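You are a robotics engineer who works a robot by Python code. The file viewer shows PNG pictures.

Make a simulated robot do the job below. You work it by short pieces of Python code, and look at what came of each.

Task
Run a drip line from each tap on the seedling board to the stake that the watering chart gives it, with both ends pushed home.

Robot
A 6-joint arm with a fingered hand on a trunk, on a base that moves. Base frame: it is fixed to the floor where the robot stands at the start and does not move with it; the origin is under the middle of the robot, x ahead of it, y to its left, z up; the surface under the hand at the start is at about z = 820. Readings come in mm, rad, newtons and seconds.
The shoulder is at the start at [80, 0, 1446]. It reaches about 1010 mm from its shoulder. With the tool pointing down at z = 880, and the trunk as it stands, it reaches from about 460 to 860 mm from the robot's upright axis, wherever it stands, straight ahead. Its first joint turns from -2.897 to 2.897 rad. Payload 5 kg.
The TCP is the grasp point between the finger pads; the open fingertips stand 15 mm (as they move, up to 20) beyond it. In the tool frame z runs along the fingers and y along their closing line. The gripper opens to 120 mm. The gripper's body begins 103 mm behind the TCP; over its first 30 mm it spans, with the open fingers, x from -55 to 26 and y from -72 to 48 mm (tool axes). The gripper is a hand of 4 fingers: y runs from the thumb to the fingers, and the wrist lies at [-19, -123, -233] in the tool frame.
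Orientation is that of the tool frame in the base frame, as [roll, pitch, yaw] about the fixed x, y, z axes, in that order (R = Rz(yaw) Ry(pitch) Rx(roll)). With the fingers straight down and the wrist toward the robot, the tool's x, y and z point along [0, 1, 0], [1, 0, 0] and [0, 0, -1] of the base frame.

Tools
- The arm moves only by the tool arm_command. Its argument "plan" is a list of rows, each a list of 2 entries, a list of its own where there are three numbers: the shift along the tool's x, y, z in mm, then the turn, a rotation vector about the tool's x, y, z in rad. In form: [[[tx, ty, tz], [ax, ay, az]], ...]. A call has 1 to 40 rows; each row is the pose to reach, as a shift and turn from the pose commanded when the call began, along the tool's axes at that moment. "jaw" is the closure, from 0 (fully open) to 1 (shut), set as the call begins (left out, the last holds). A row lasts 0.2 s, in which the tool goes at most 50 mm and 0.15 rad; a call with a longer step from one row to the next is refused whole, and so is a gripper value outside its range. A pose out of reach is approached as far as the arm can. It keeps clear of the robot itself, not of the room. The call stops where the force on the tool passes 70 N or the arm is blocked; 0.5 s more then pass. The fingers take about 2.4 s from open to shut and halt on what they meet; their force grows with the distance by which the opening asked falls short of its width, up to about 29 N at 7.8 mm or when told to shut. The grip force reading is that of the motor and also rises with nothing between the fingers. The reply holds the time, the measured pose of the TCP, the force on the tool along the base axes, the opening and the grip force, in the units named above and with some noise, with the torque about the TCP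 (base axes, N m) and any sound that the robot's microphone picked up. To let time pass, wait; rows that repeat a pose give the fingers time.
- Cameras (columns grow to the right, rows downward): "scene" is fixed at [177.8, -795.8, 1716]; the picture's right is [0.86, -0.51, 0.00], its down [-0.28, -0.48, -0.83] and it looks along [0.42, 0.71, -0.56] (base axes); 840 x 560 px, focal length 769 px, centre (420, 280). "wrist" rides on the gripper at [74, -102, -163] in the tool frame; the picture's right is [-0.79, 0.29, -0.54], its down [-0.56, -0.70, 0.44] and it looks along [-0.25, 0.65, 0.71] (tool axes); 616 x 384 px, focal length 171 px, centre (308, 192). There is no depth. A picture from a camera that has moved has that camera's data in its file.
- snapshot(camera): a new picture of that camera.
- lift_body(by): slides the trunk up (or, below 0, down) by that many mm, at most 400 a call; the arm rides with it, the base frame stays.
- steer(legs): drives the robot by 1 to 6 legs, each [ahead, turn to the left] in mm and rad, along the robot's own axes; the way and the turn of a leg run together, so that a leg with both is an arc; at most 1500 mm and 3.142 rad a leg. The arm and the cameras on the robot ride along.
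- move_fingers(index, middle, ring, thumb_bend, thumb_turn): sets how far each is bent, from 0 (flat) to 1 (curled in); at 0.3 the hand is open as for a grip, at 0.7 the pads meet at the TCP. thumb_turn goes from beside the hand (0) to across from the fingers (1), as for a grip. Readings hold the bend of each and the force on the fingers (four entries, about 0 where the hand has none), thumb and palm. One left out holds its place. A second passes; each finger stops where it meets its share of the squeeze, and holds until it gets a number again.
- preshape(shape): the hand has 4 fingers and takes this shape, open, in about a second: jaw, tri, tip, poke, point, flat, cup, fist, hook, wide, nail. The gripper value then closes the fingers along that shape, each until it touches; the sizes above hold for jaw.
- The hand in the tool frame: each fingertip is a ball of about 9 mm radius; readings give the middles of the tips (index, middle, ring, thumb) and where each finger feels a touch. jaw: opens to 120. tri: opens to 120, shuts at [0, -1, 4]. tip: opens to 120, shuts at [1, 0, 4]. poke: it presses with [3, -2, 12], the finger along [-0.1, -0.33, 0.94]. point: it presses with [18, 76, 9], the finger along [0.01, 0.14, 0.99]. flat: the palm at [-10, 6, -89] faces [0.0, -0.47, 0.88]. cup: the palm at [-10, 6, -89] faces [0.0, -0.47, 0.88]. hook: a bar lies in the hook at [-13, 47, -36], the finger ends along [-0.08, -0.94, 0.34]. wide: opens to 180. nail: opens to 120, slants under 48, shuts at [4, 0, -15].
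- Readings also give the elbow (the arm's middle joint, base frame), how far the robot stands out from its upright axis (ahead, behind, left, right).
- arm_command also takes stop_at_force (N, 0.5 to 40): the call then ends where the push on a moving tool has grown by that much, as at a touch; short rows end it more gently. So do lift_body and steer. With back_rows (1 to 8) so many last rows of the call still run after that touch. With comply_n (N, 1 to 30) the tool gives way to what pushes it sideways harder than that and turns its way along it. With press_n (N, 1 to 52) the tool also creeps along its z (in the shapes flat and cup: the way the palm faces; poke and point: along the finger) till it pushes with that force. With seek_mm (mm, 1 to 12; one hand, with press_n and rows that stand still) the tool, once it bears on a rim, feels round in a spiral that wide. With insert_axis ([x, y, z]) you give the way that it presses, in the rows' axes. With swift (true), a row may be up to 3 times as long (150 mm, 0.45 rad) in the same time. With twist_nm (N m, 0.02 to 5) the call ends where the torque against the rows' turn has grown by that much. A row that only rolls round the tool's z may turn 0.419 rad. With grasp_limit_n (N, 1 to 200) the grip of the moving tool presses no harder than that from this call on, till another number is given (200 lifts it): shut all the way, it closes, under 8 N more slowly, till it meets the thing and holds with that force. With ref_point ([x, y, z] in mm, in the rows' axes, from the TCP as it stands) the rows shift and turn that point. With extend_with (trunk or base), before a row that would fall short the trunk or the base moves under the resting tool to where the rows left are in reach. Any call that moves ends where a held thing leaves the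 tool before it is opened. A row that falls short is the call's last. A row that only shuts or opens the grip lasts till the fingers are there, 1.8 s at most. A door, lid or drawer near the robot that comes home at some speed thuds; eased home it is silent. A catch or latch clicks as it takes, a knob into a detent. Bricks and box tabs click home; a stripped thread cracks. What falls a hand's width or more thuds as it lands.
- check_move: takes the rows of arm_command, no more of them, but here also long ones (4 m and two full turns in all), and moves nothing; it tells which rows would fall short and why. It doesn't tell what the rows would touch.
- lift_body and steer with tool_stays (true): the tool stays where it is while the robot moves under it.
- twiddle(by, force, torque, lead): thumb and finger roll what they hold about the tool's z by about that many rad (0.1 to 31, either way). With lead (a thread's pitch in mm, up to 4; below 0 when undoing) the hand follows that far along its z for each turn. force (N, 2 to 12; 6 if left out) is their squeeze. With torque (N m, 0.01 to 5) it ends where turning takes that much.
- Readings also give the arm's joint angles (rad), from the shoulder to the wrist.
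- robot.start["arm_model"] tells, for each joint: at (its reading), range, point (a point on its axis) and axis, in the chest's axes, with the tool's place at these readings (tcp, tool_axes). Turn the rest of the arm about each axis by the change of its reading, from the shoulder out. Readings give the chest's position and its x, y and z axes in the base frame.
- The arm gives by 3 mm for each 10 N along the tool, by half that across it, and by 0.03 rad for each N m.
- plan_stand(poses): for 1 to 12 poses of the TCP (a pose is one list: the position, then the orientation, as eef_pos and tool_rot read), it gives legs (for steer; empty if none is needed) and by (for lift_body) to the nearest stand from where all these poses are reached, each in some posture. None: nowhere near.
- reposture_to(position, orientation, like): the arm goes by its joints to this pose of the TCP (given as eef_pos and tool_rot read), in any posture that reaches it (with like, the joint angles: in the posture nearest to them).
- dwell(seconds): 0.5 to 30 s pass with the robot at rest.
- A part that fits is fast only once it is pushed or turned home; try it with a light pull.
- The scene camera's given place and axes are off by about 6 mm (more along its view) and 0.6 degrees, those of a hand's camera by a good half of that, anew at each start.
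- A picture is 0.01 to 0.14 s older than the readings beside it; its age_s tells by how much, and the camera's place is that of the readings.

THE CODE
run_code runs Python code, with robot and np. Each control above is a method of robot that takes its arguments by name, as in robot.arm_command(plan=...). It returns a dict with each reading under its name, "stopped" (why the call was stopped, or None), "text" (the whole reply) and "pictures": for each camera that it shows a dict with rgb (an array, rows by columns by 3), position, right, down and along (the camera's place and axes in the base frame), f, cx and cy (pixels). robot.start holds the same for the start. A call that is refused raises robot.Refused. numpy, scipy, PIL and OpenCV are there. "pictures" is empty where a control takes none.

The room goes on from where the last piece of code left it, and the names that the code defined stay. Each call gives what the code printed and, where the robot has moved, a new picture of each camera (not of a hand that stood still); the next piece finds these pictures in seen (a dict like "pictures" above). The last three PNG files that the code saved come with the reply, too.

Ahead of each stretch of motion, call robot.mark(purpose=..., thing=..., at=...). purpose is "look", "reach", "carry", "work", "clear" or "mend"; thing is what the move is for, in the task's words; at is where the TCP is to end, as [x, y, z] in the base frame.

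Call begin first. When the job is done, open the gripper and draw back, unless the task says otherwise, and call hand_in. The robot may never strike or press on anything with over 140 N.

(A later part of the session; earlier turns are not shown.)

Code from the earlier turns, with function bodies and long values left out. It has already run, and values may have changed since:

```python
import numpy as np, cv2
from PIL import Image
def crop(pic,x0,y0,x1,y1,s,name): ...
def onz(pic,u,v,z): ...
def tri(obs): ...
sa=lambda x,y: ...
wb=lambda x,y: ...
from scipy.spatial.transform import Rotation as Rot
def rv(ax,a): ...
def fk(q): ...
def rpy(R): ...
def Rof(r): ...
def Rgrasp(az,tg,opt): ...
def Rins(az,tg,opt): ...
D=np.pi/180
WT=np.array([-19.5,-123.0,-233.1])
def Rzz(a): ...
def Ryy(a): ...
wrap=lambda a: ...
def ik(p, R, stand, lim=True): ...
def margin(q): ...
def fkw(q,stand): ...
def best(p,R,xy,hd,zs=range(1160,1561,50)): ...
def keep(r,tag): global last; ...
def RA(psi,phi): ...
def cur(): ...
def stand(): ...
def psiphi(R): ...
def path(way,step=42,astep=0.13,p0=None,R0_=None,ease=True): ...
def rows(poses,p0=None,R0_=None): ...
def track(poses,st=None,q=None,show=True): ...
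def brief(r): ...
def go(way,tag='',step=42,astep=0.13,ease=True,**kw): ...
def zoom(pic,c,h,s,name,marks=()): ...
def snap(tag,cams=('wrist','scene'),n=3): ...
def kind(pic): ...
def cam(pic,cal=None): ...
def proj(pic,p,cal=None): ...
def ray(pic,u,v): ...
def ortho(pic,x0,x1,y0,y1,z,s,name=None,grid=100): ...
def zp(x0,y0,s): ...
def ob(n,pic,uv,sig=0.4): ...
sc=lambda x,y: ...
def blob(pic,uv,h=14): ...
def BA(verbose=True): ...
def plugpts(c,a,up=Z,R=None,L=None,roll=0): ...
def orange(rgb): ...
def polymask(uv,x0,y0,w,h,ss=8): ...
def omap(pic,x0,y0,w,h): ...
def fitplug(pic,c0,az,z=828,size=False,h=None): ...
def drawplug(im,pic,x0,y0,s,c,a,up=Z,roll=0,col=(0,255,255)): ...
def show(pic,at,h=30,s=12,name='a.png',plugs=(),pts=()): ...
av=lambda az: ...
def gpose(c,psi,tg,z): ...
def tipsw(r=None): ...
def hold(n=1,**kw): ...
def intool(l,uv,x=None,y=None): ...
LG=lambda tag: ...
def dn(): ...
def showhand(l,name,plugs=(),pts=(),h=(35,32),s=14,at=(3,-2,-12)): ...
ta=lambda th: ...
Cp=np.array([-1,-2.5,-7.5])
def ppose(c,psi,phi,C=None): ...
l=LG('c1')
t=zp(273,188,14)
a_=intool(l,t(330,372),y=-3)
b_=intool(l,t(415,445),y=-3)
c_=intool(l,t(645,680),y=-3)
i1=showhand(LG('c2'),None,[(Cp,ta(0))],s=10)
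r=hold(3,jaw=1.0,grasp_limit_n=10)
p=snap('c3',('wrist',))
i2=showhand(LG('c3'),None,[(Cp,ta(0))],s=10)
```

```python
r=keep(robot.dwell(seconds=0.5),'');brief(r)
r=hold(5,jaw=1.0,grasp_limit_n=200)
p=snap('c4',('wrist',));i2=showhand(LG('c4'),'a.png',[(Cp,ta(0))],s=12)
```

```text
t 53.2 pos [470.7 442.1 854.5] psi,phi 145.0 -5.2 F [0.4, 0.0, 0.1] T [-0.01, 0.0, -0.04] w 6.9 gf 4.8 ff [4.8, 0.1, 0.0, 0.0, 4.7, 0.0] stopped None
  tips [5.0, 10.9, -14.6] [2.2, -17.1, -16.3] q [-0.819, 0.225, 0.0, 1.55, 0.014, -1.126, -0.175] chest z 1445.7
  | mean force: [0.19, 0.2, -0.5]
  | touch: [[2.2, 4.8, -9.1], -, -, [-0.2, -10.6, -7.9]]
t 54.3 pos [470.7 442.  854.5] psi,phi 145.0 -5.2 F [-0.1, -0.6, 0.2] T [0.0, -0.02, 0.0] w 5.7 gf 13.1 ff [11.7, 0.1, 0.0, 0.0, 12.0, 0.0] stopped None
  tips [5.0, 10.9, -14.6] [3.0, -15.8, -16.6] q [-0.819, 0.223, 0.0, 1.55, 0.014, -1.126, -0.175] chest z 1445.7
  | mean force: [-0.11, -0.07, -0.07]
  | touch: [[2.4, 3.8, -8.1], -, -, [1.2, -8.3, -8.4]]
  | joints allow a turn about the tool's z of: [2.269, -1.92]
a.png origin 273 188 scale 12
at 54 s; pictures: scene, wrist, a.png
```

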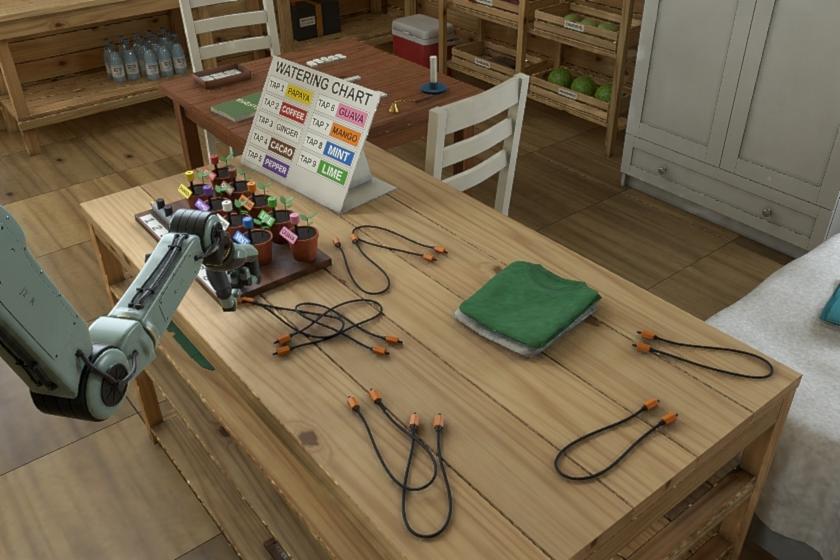

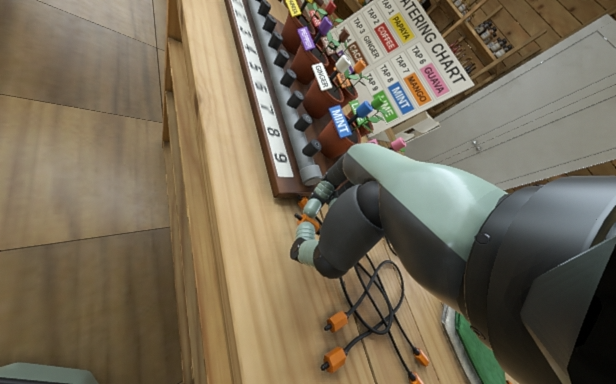

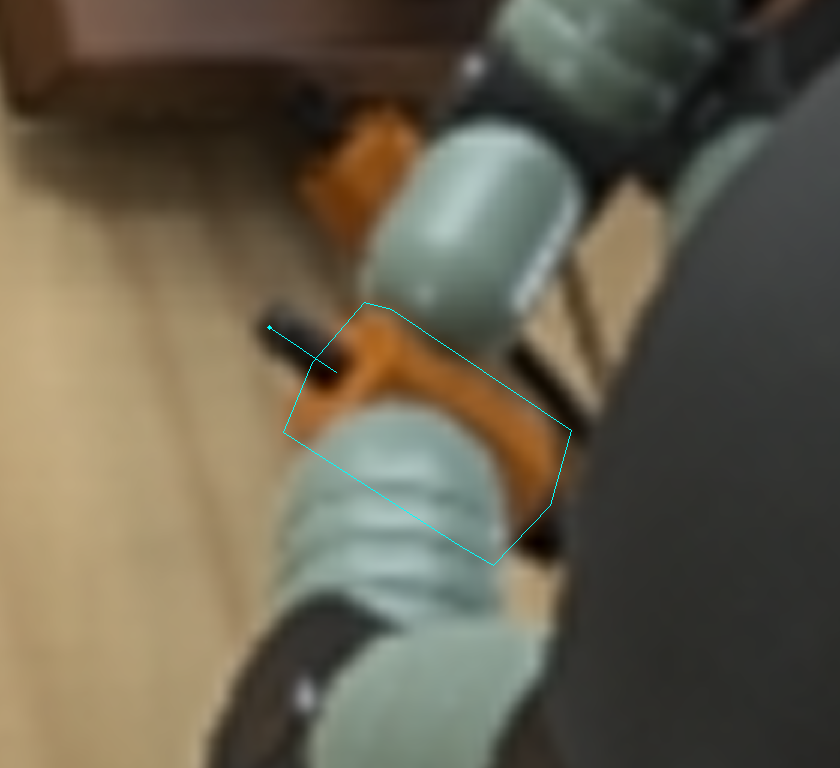

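```python
p=snap('heap',n=6)
zoom(p['scene'],(320,325),(90,45),10,'a.png');
zoom(p['wrist'],(370,310),(65,72),8,'b.png');
zoom(LG('c1')['pics']['wrist'],(265,300),(75,84),7,'c.png');
```

```text
a.png origin 230 280 scale 10
b.png origin 305 238 scale 8
c.png origin 190 216 scale 7
at 54 s; pictures: a.png, b.png, c.png
```

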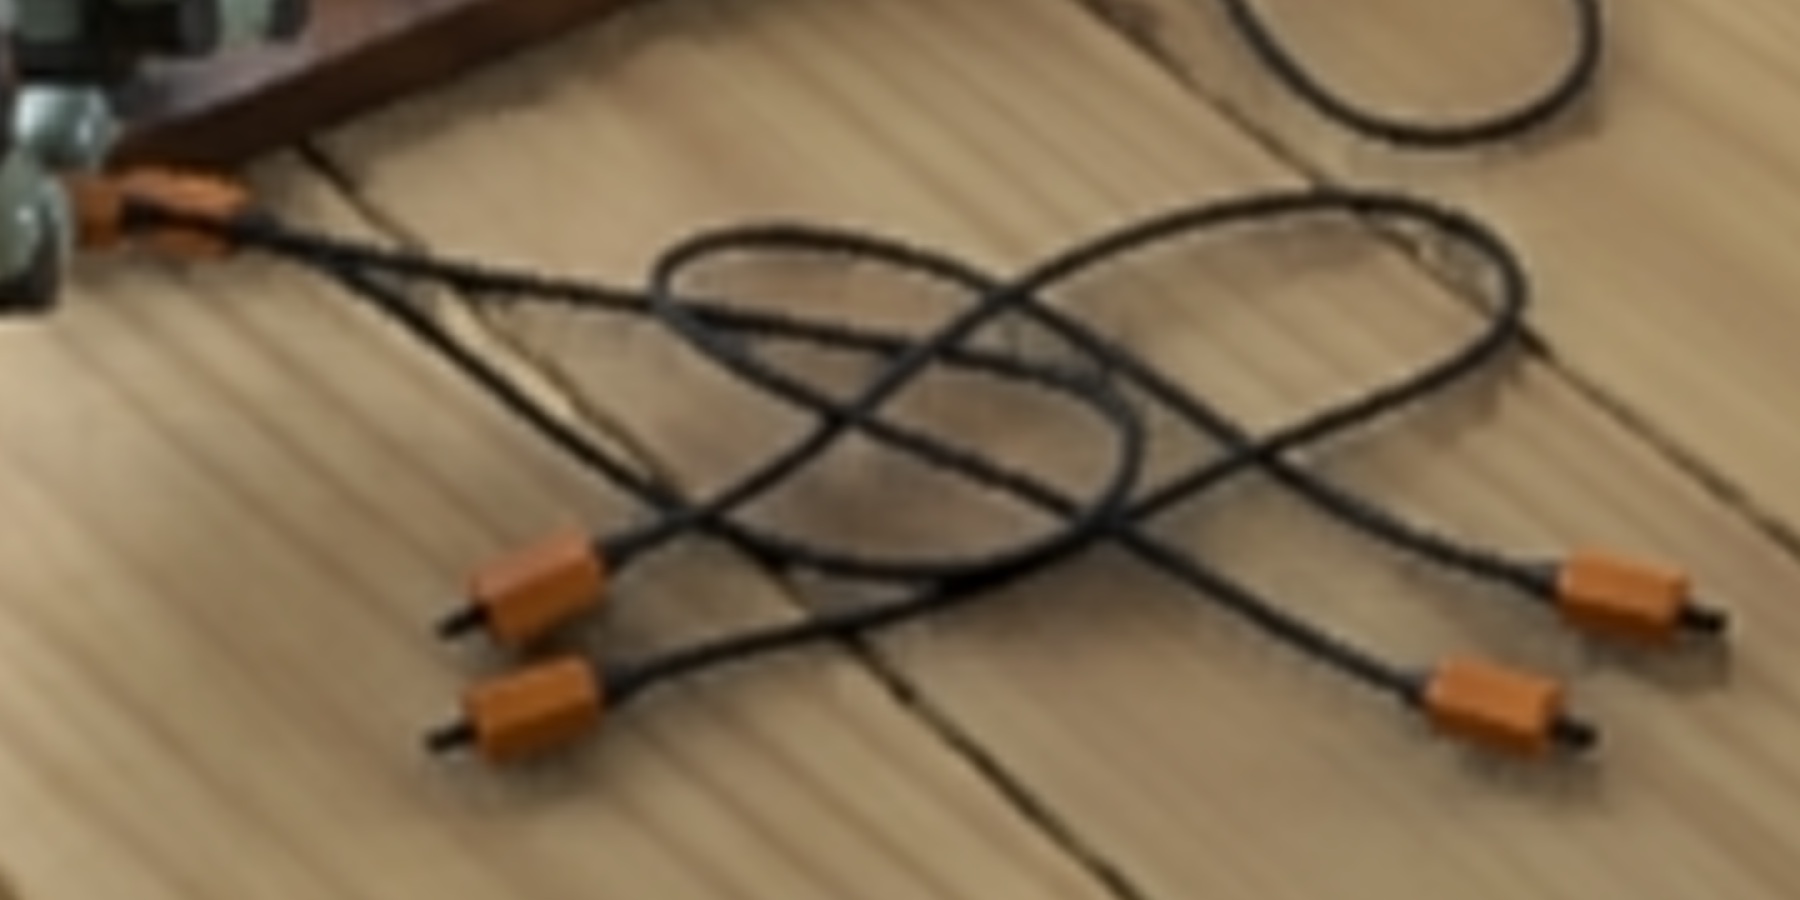

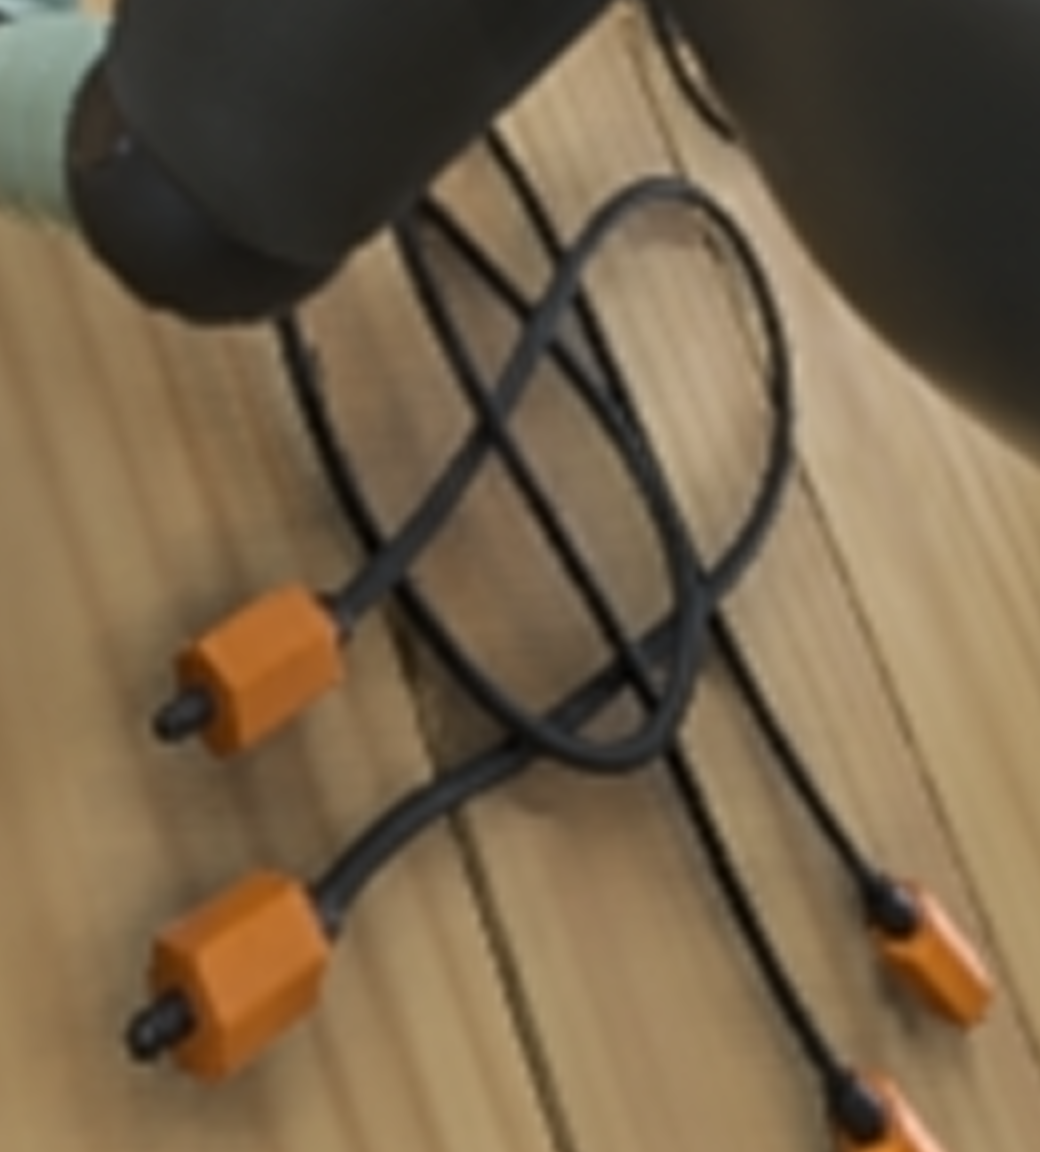

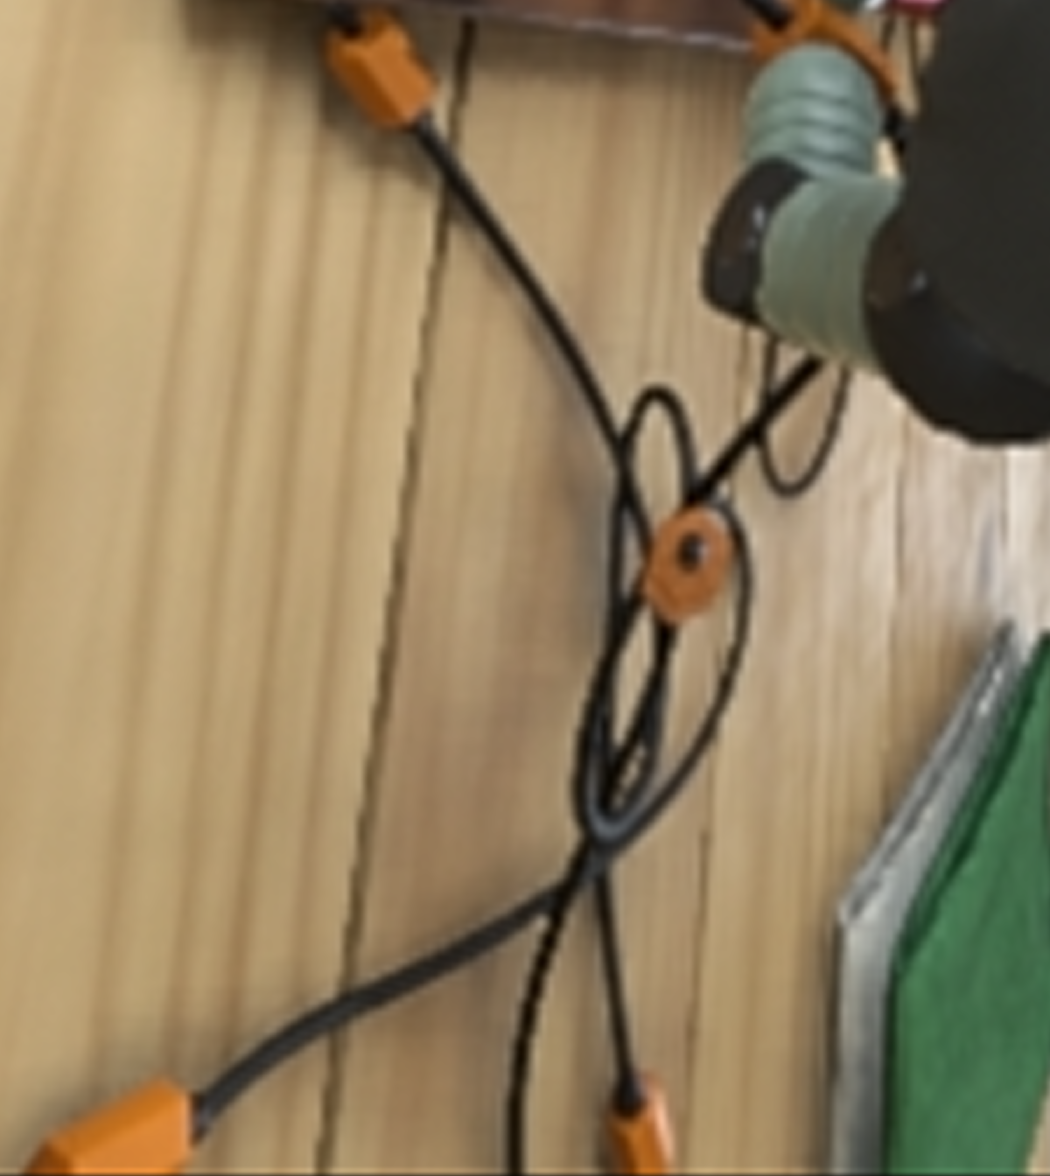

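```python
CMD=None
def cur():
    p,R=np.array(last['eef_pos'],float),Rof(last['tool_rot'])
    return p,R
def base():
    return CMD if CMD is not None else cur()
def go(way,tag='',step=42,astep=0.13,ease=True,extra=0,**kw):
    global CMD
    p0,Rb=base()
    poses=path(way,step,astep,p0,Rb,ease=ease);poses+=[poses[-1]]*extra
    t=track(poses)
    assert t and t['margin']>0.0 and t['ez']>930,'path not ok'
    r=robot.arm_command(plan=rows(poses,p0,Rb),**kw);keep(r,tag);brief(r)
    CMD=None if (r['stopped'] or 'press_n' in kw or 'comply_n' in kw) else poses[-1]
    if CMD is not None: print('  err',cur()[0]-CMD[0],np.round(Rot.from_matrix(CMD[1].T@cur()[1]).as_rotvec()/D,1))
    return r
def hold(n=1,**kw):
    global CMD
    r=robot.arm_command(plan=[[[0,0,0],[0,0,0]]]*n,**kw);keep(r,'');brief(r)
    if r['stopped'] or 'press_n' in kw or 'comply_n' in kw: CMD=None
    return r
robot.mark(purpose='carry',thing='drip line out of the heap',at=[310,560,875])
r=go([ppose([400,490,865],148,0),ppose([300,560,880],150,0)],'',step=25,astep=0.1)
p=snap('pull1')
zoom(p['scene'],(280,320),(140,80),5,'a.png');
```

```text
rows 10 margin 0.83 maxjump 0.05 elbow z 1057 wrist z 1089 end q [-1.2, 0.26, 0.0, 1.56, -0.1, -1.17, 0.16]
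t 56.9 pos [302.  563.3 872.3] psi,phi 150.0 0.2 F [0.2, -0.2, 1.2] T [0.02, 0.02, -0.04] w 5.0 gf 13.0 ff [11.7, 0.1, 0.0, 0.0, 12.5, 0.1] stopped None
  tips [6.2, 10.4, -13.6] [3.0, -15.8, -16.6] q [-1.194, 0.253, 0.0, 1.56, -0.094, -1.168, 0.155] chest z 1445.7
  | touch: [[3.1, 4.5, -9.1], -, -, [1.2, -8.8, -9.0]]
  | joints allow a turn about the tool's z of: [1.92, -1.92]
  err [ 1.6  0.6 -0.2] [-0.3  0.2  0. ]
a.png origin 140 240 scale 5
at 57 s; pictures: scene, wrist, a.png
```

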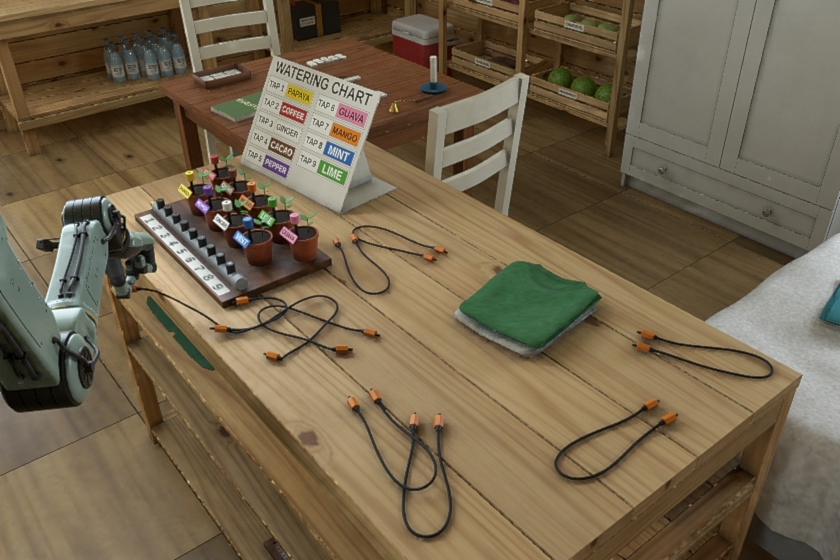

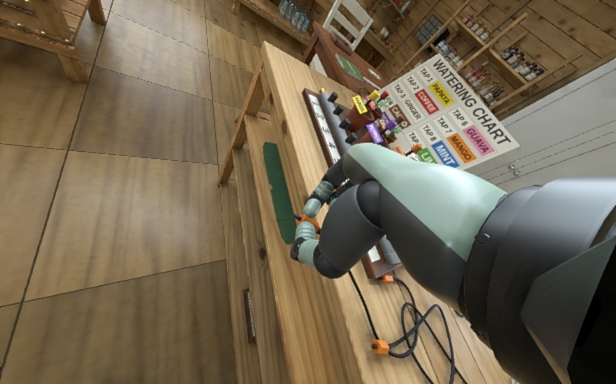

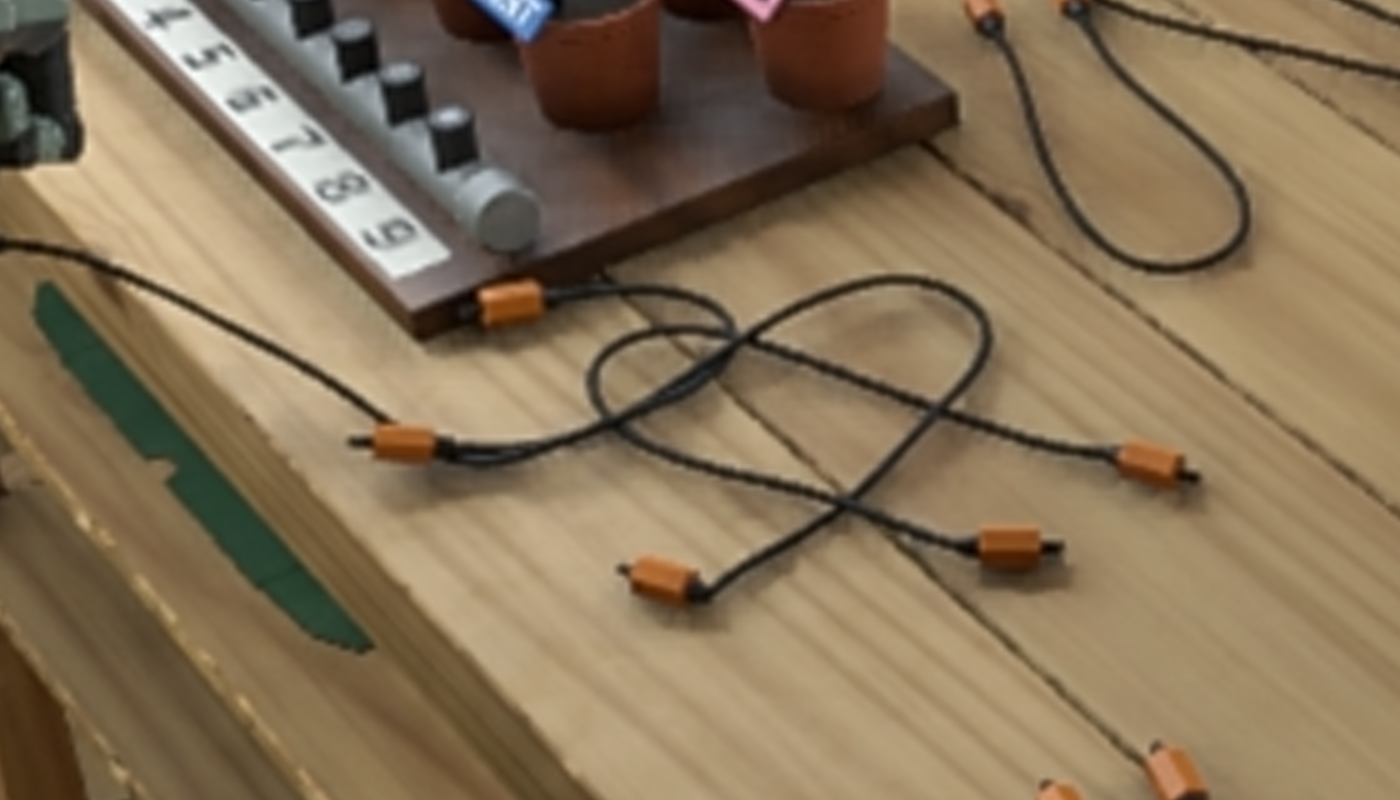

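```python
zoom(p['wrist'],(410,322),(65,62),9,'a.png');
ortho(p['scene'],380,740,180,560,824,3,'b.png',50);
```

```text
a.png origin 345 260 scale 9
at 57 s; pictures: a.png, b.png
```

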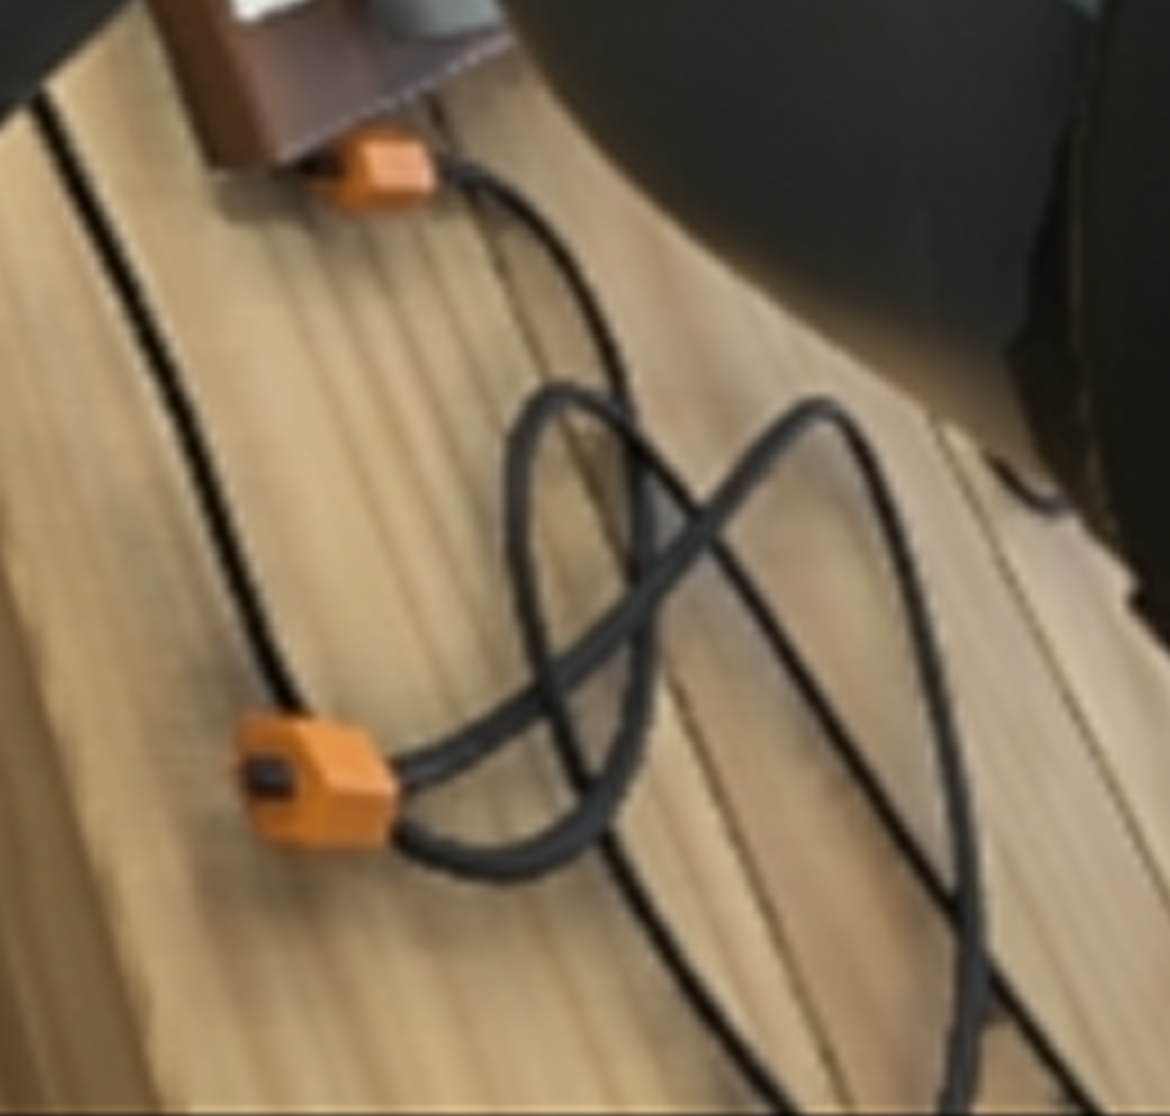

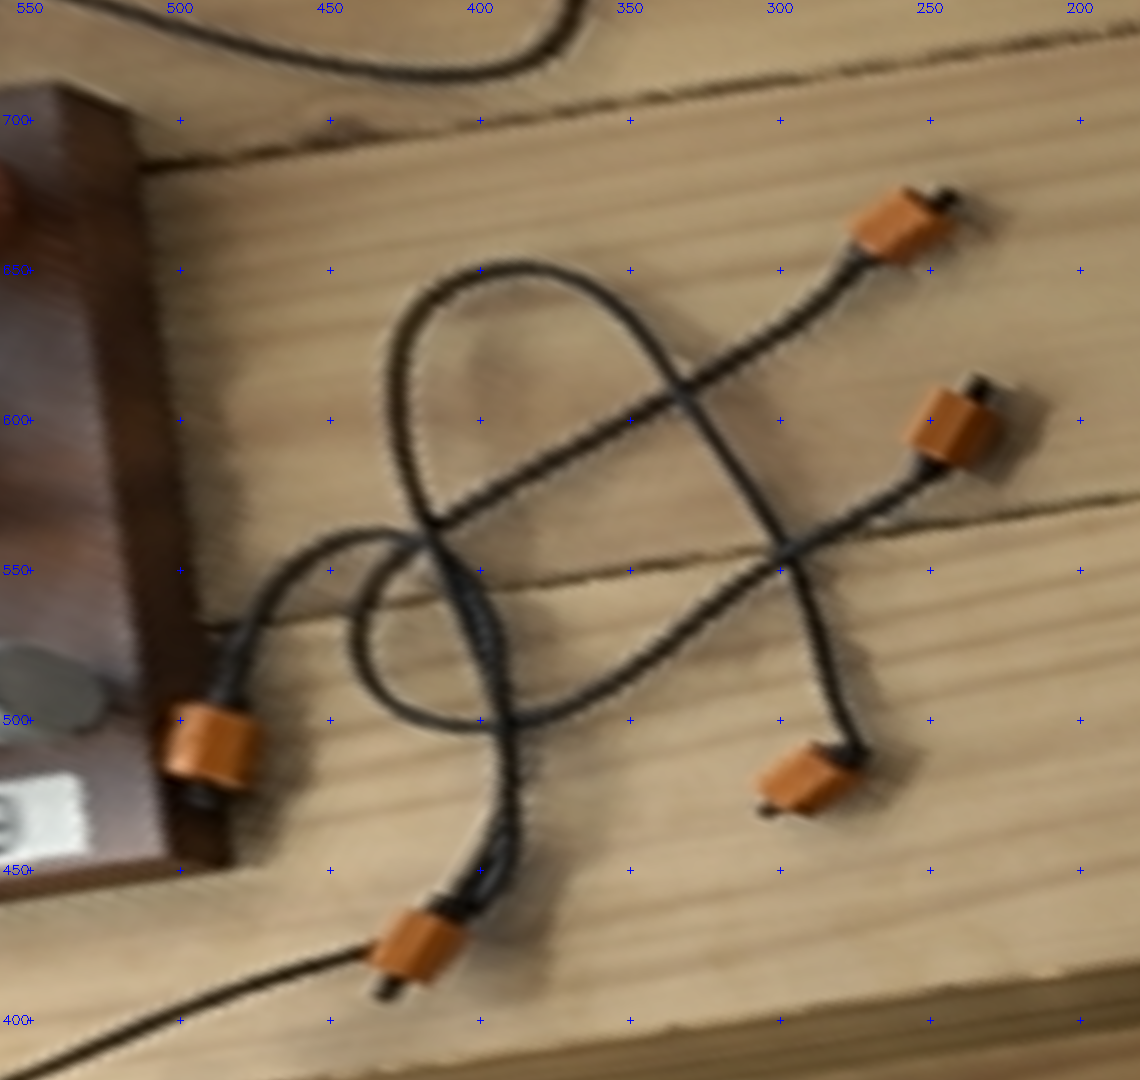

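```python
robot.mark(purpose='carry',thing='drip line out of the heap',at=[490,250,1150])
r=go([ppose([335,400,885],165,0),ppose([420,270,960],170,0),ppose([490,240,1130],165,-20)],'',step=30,astep=0.1)
p=snap('pull2')
zoom(p['scene'],(280,280),(140,120),4,'a.png');
showhand(LG('pull2'),'b.png',[(Cp,ta(0))],s=10);
```

```text
rows 19 margin 0.04 maxjump 0.11 elbow z 1037 wrist z 1106 end q [-0.41, 0.29, 0.0, 2.36, 0.33, -1.96, -0.78]
t 61.2 pos [ 492.4  239.8 1122.5] psi,phi 165.0 -19.9 F [-0.1, 0.7, -0.5] T [-0.05, 0.01, 0.0] w 5.0 gf 13.3 ff [12.4, 0.1, 0.1, 0.1, 12.6, 0.0] stopped None
  tips [5.8, 10.4, -13.7] [3.0, -15.8, -16.6] q [-0.403, 0.291, 0.0, 2.354, 0.339, -1.962, -0.78] chest z 1445.7
  | touch: [[2.8, 4.4, -9.4], -, -, [2.6, -8.9, -9.6]]
  | joints allow a turn about the tool's z of: [1.92, 0.0]
  err [ 0.2 -2.2 -0.1] [-0.1  0.1  0. ]
a.png origin 140 160 scale 4
b.png origin 272 189 scale 10
at 62 s; pictures: scene, wrist, a.png, b.png
```

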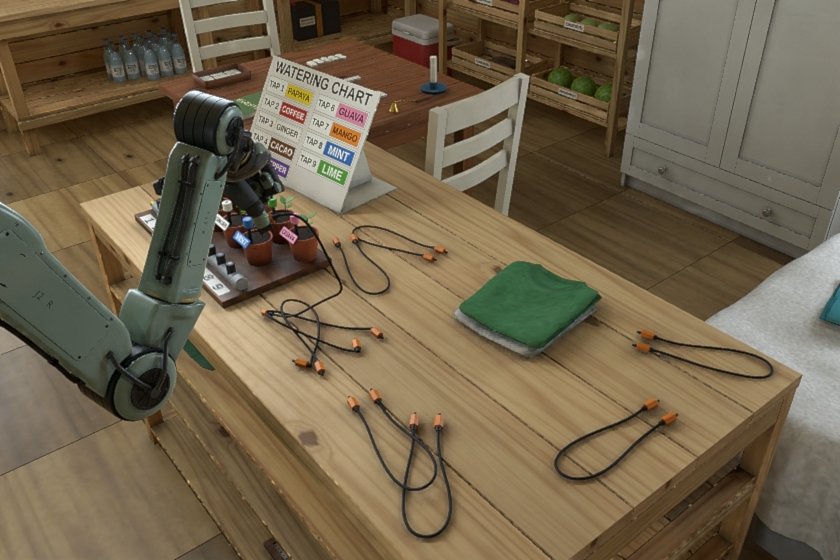

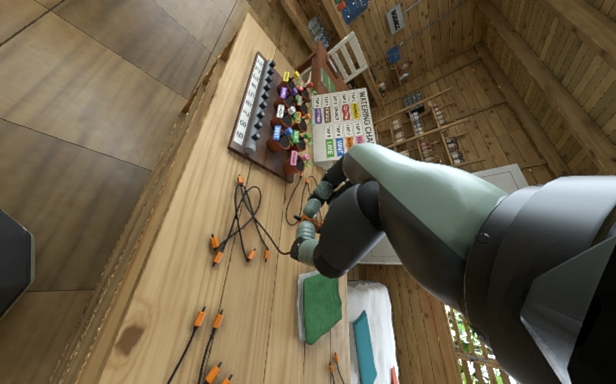

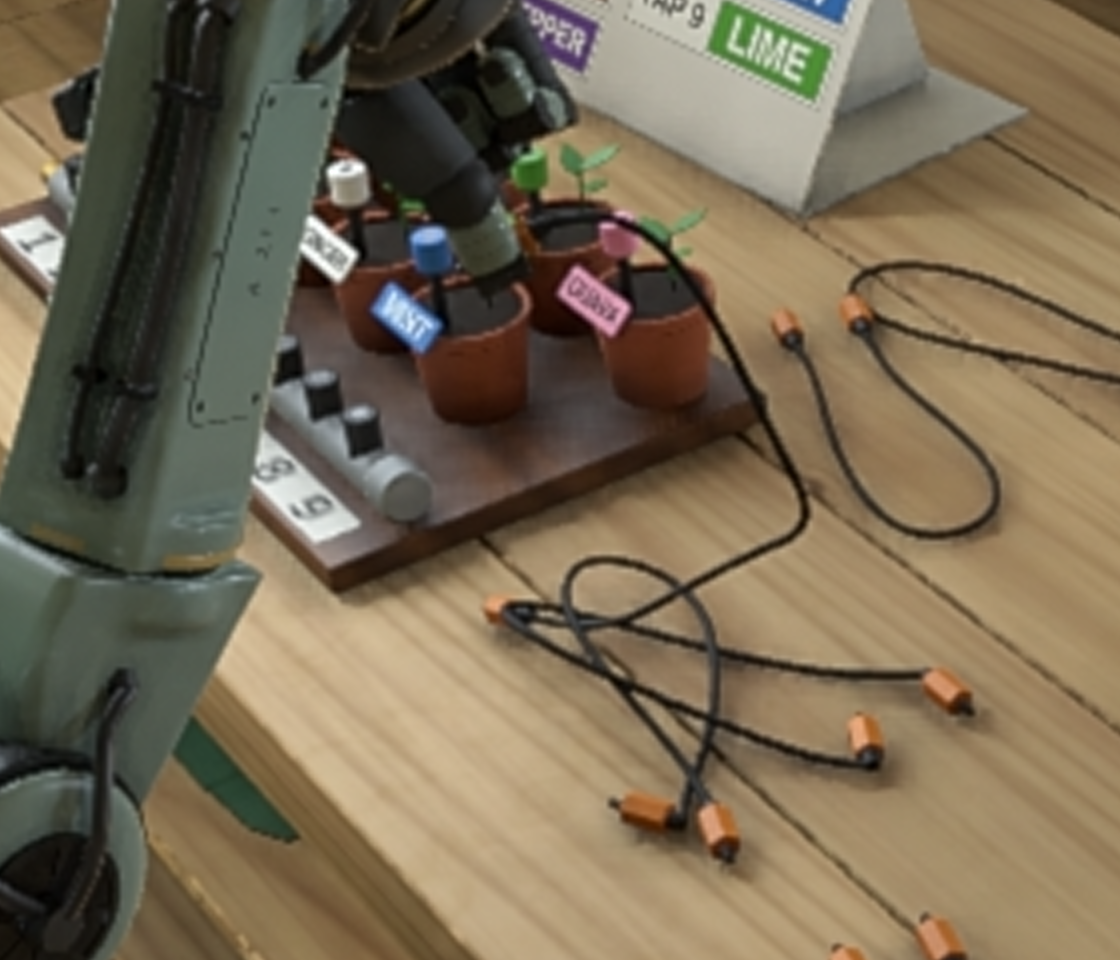

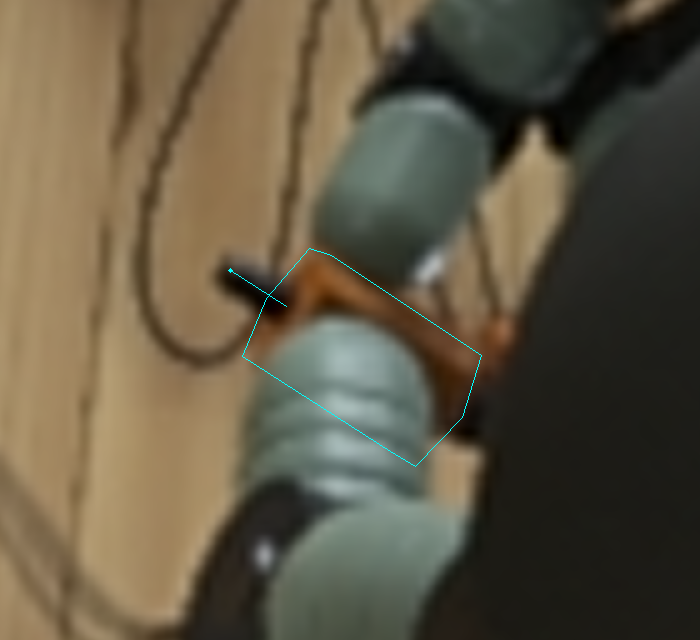

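```python
w=[ppose([520,270,1260],165,-55),ppose([540,330,1370],165,-85)]
r=go(w,'',step=28,astep=0.1)
p=snap('pull3')
zoom(p['scene'],(280,230),(150,170),3.2,'a.png');
showhand(LG('pull3'),'b.png',[(Cp,ta(0))],s=10);
```

```text
rows 13 margin 0.05 maxjump 0.09 elbow z 1069 wrist z 1356 end q [-0.91, 0.44, 0.0, 2.4, -0.53, -1.38, -1.37]
t 65.1 pos [ 549.2  328.3 1367.2] psi,phi 164.8 -84.9 F [-0.4, 0.3, 0.2] T [-0.01, 0.01, -0.02] w 4.2 gf 12.9 ff [23.3, 0.0, 0.0, 0.0, 23.8, 0.0] stopped None
  tips [5.5, 10.1, -14.1] [3.0, -15.8, -16.6] q [-0.902, 0.442, 0.0, 2.405, -0.529, -1.388, -1.37] chest z 1445.7
  | touch: [[2.1, 4.2, -8.7], -, -, [1.2, -9.4, -9.0]]
  | joints allow a turn about the tool's z of: [3.316, -0.873]
  err [ 1.4 -2.2 -1.2] [ 0.2  0.1 -0.1]
a.png origin 130 60 scale 3.2
b.png origin 272 188 scale 10
at 66 s; pictures: scene, wrist, a.png, b.png
```

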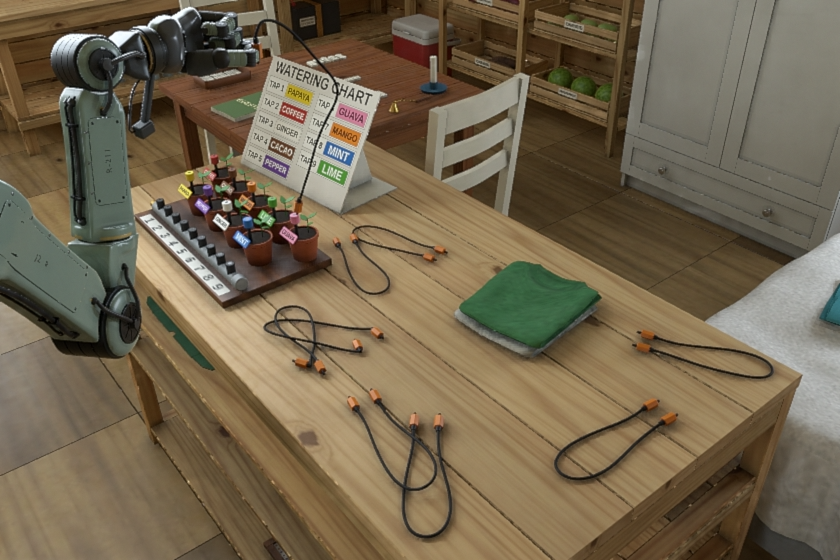

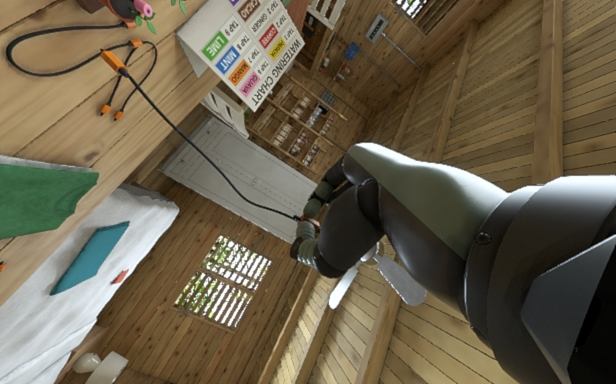

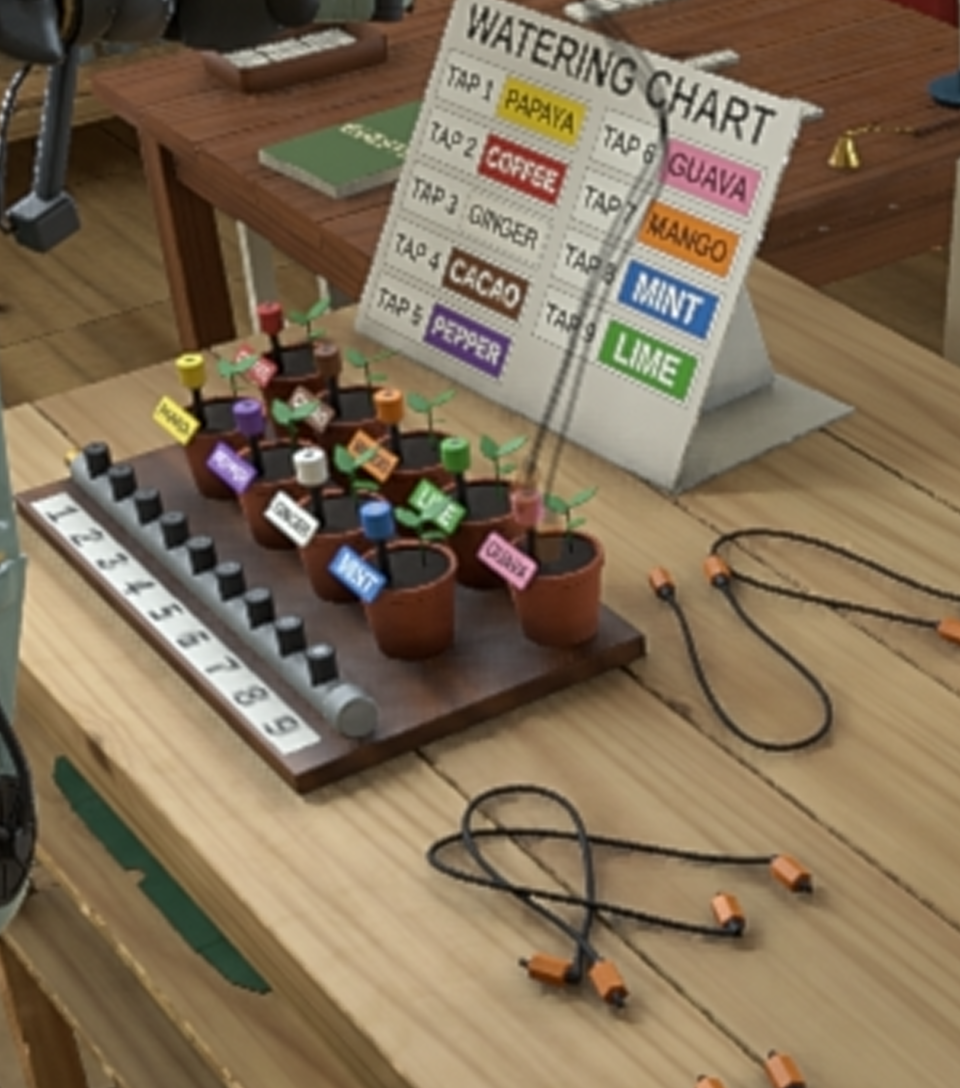

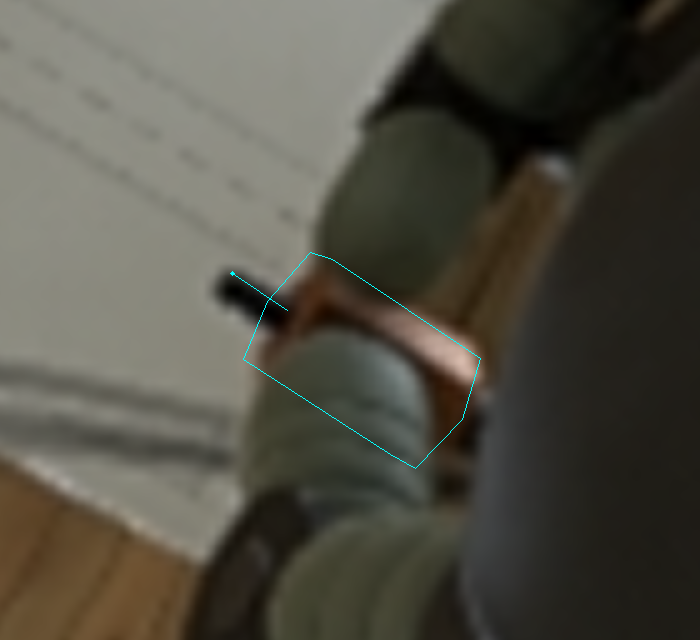

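```python
p=snap('hang',n=3);l=LG('hang');S=p['scene'];W=p['wrist']
T=lambda q,l=l:l['pos']+l['R']@np.array(q,float)
pts=[T([0,0,0]),T([74,-102,-163]),T(WT),T([29,0,-100]),T([29,0,-50]),T([-60,0,-100]),T([26,-72,-103]),T([26,48,-103])]+list(tipsw())
zoom(S,(175,75),(130,75),7,'a.png',marks=[proj(S,q) for q in pts])
print([proj(S,q) for q in pts])
zoom(S,(300,130),(70,110),5,'b.png');zoom(W,(170,130),(140,110),4,'c.png');
```

```text
a.png origin 45 0 scale 7
[array([262.9,  47.5]), array([153.6, 121.9]), array([87.9, 60.3]), array([195.8,  67.1]), array([230. ,  66.8]), array([190.6,   5.7]), array([194.7,  80.7]), array([192.8,  55.6]), array([253. ,  49.2]), array([214.7,  40.1]), array([207.5,  25.4]), array([252.7,  52.6])]
b.png origin 230 20 scale 5
c.png origin 30 20 scale 4
at 69 s; pictures: a.png, b.png, c.png
```

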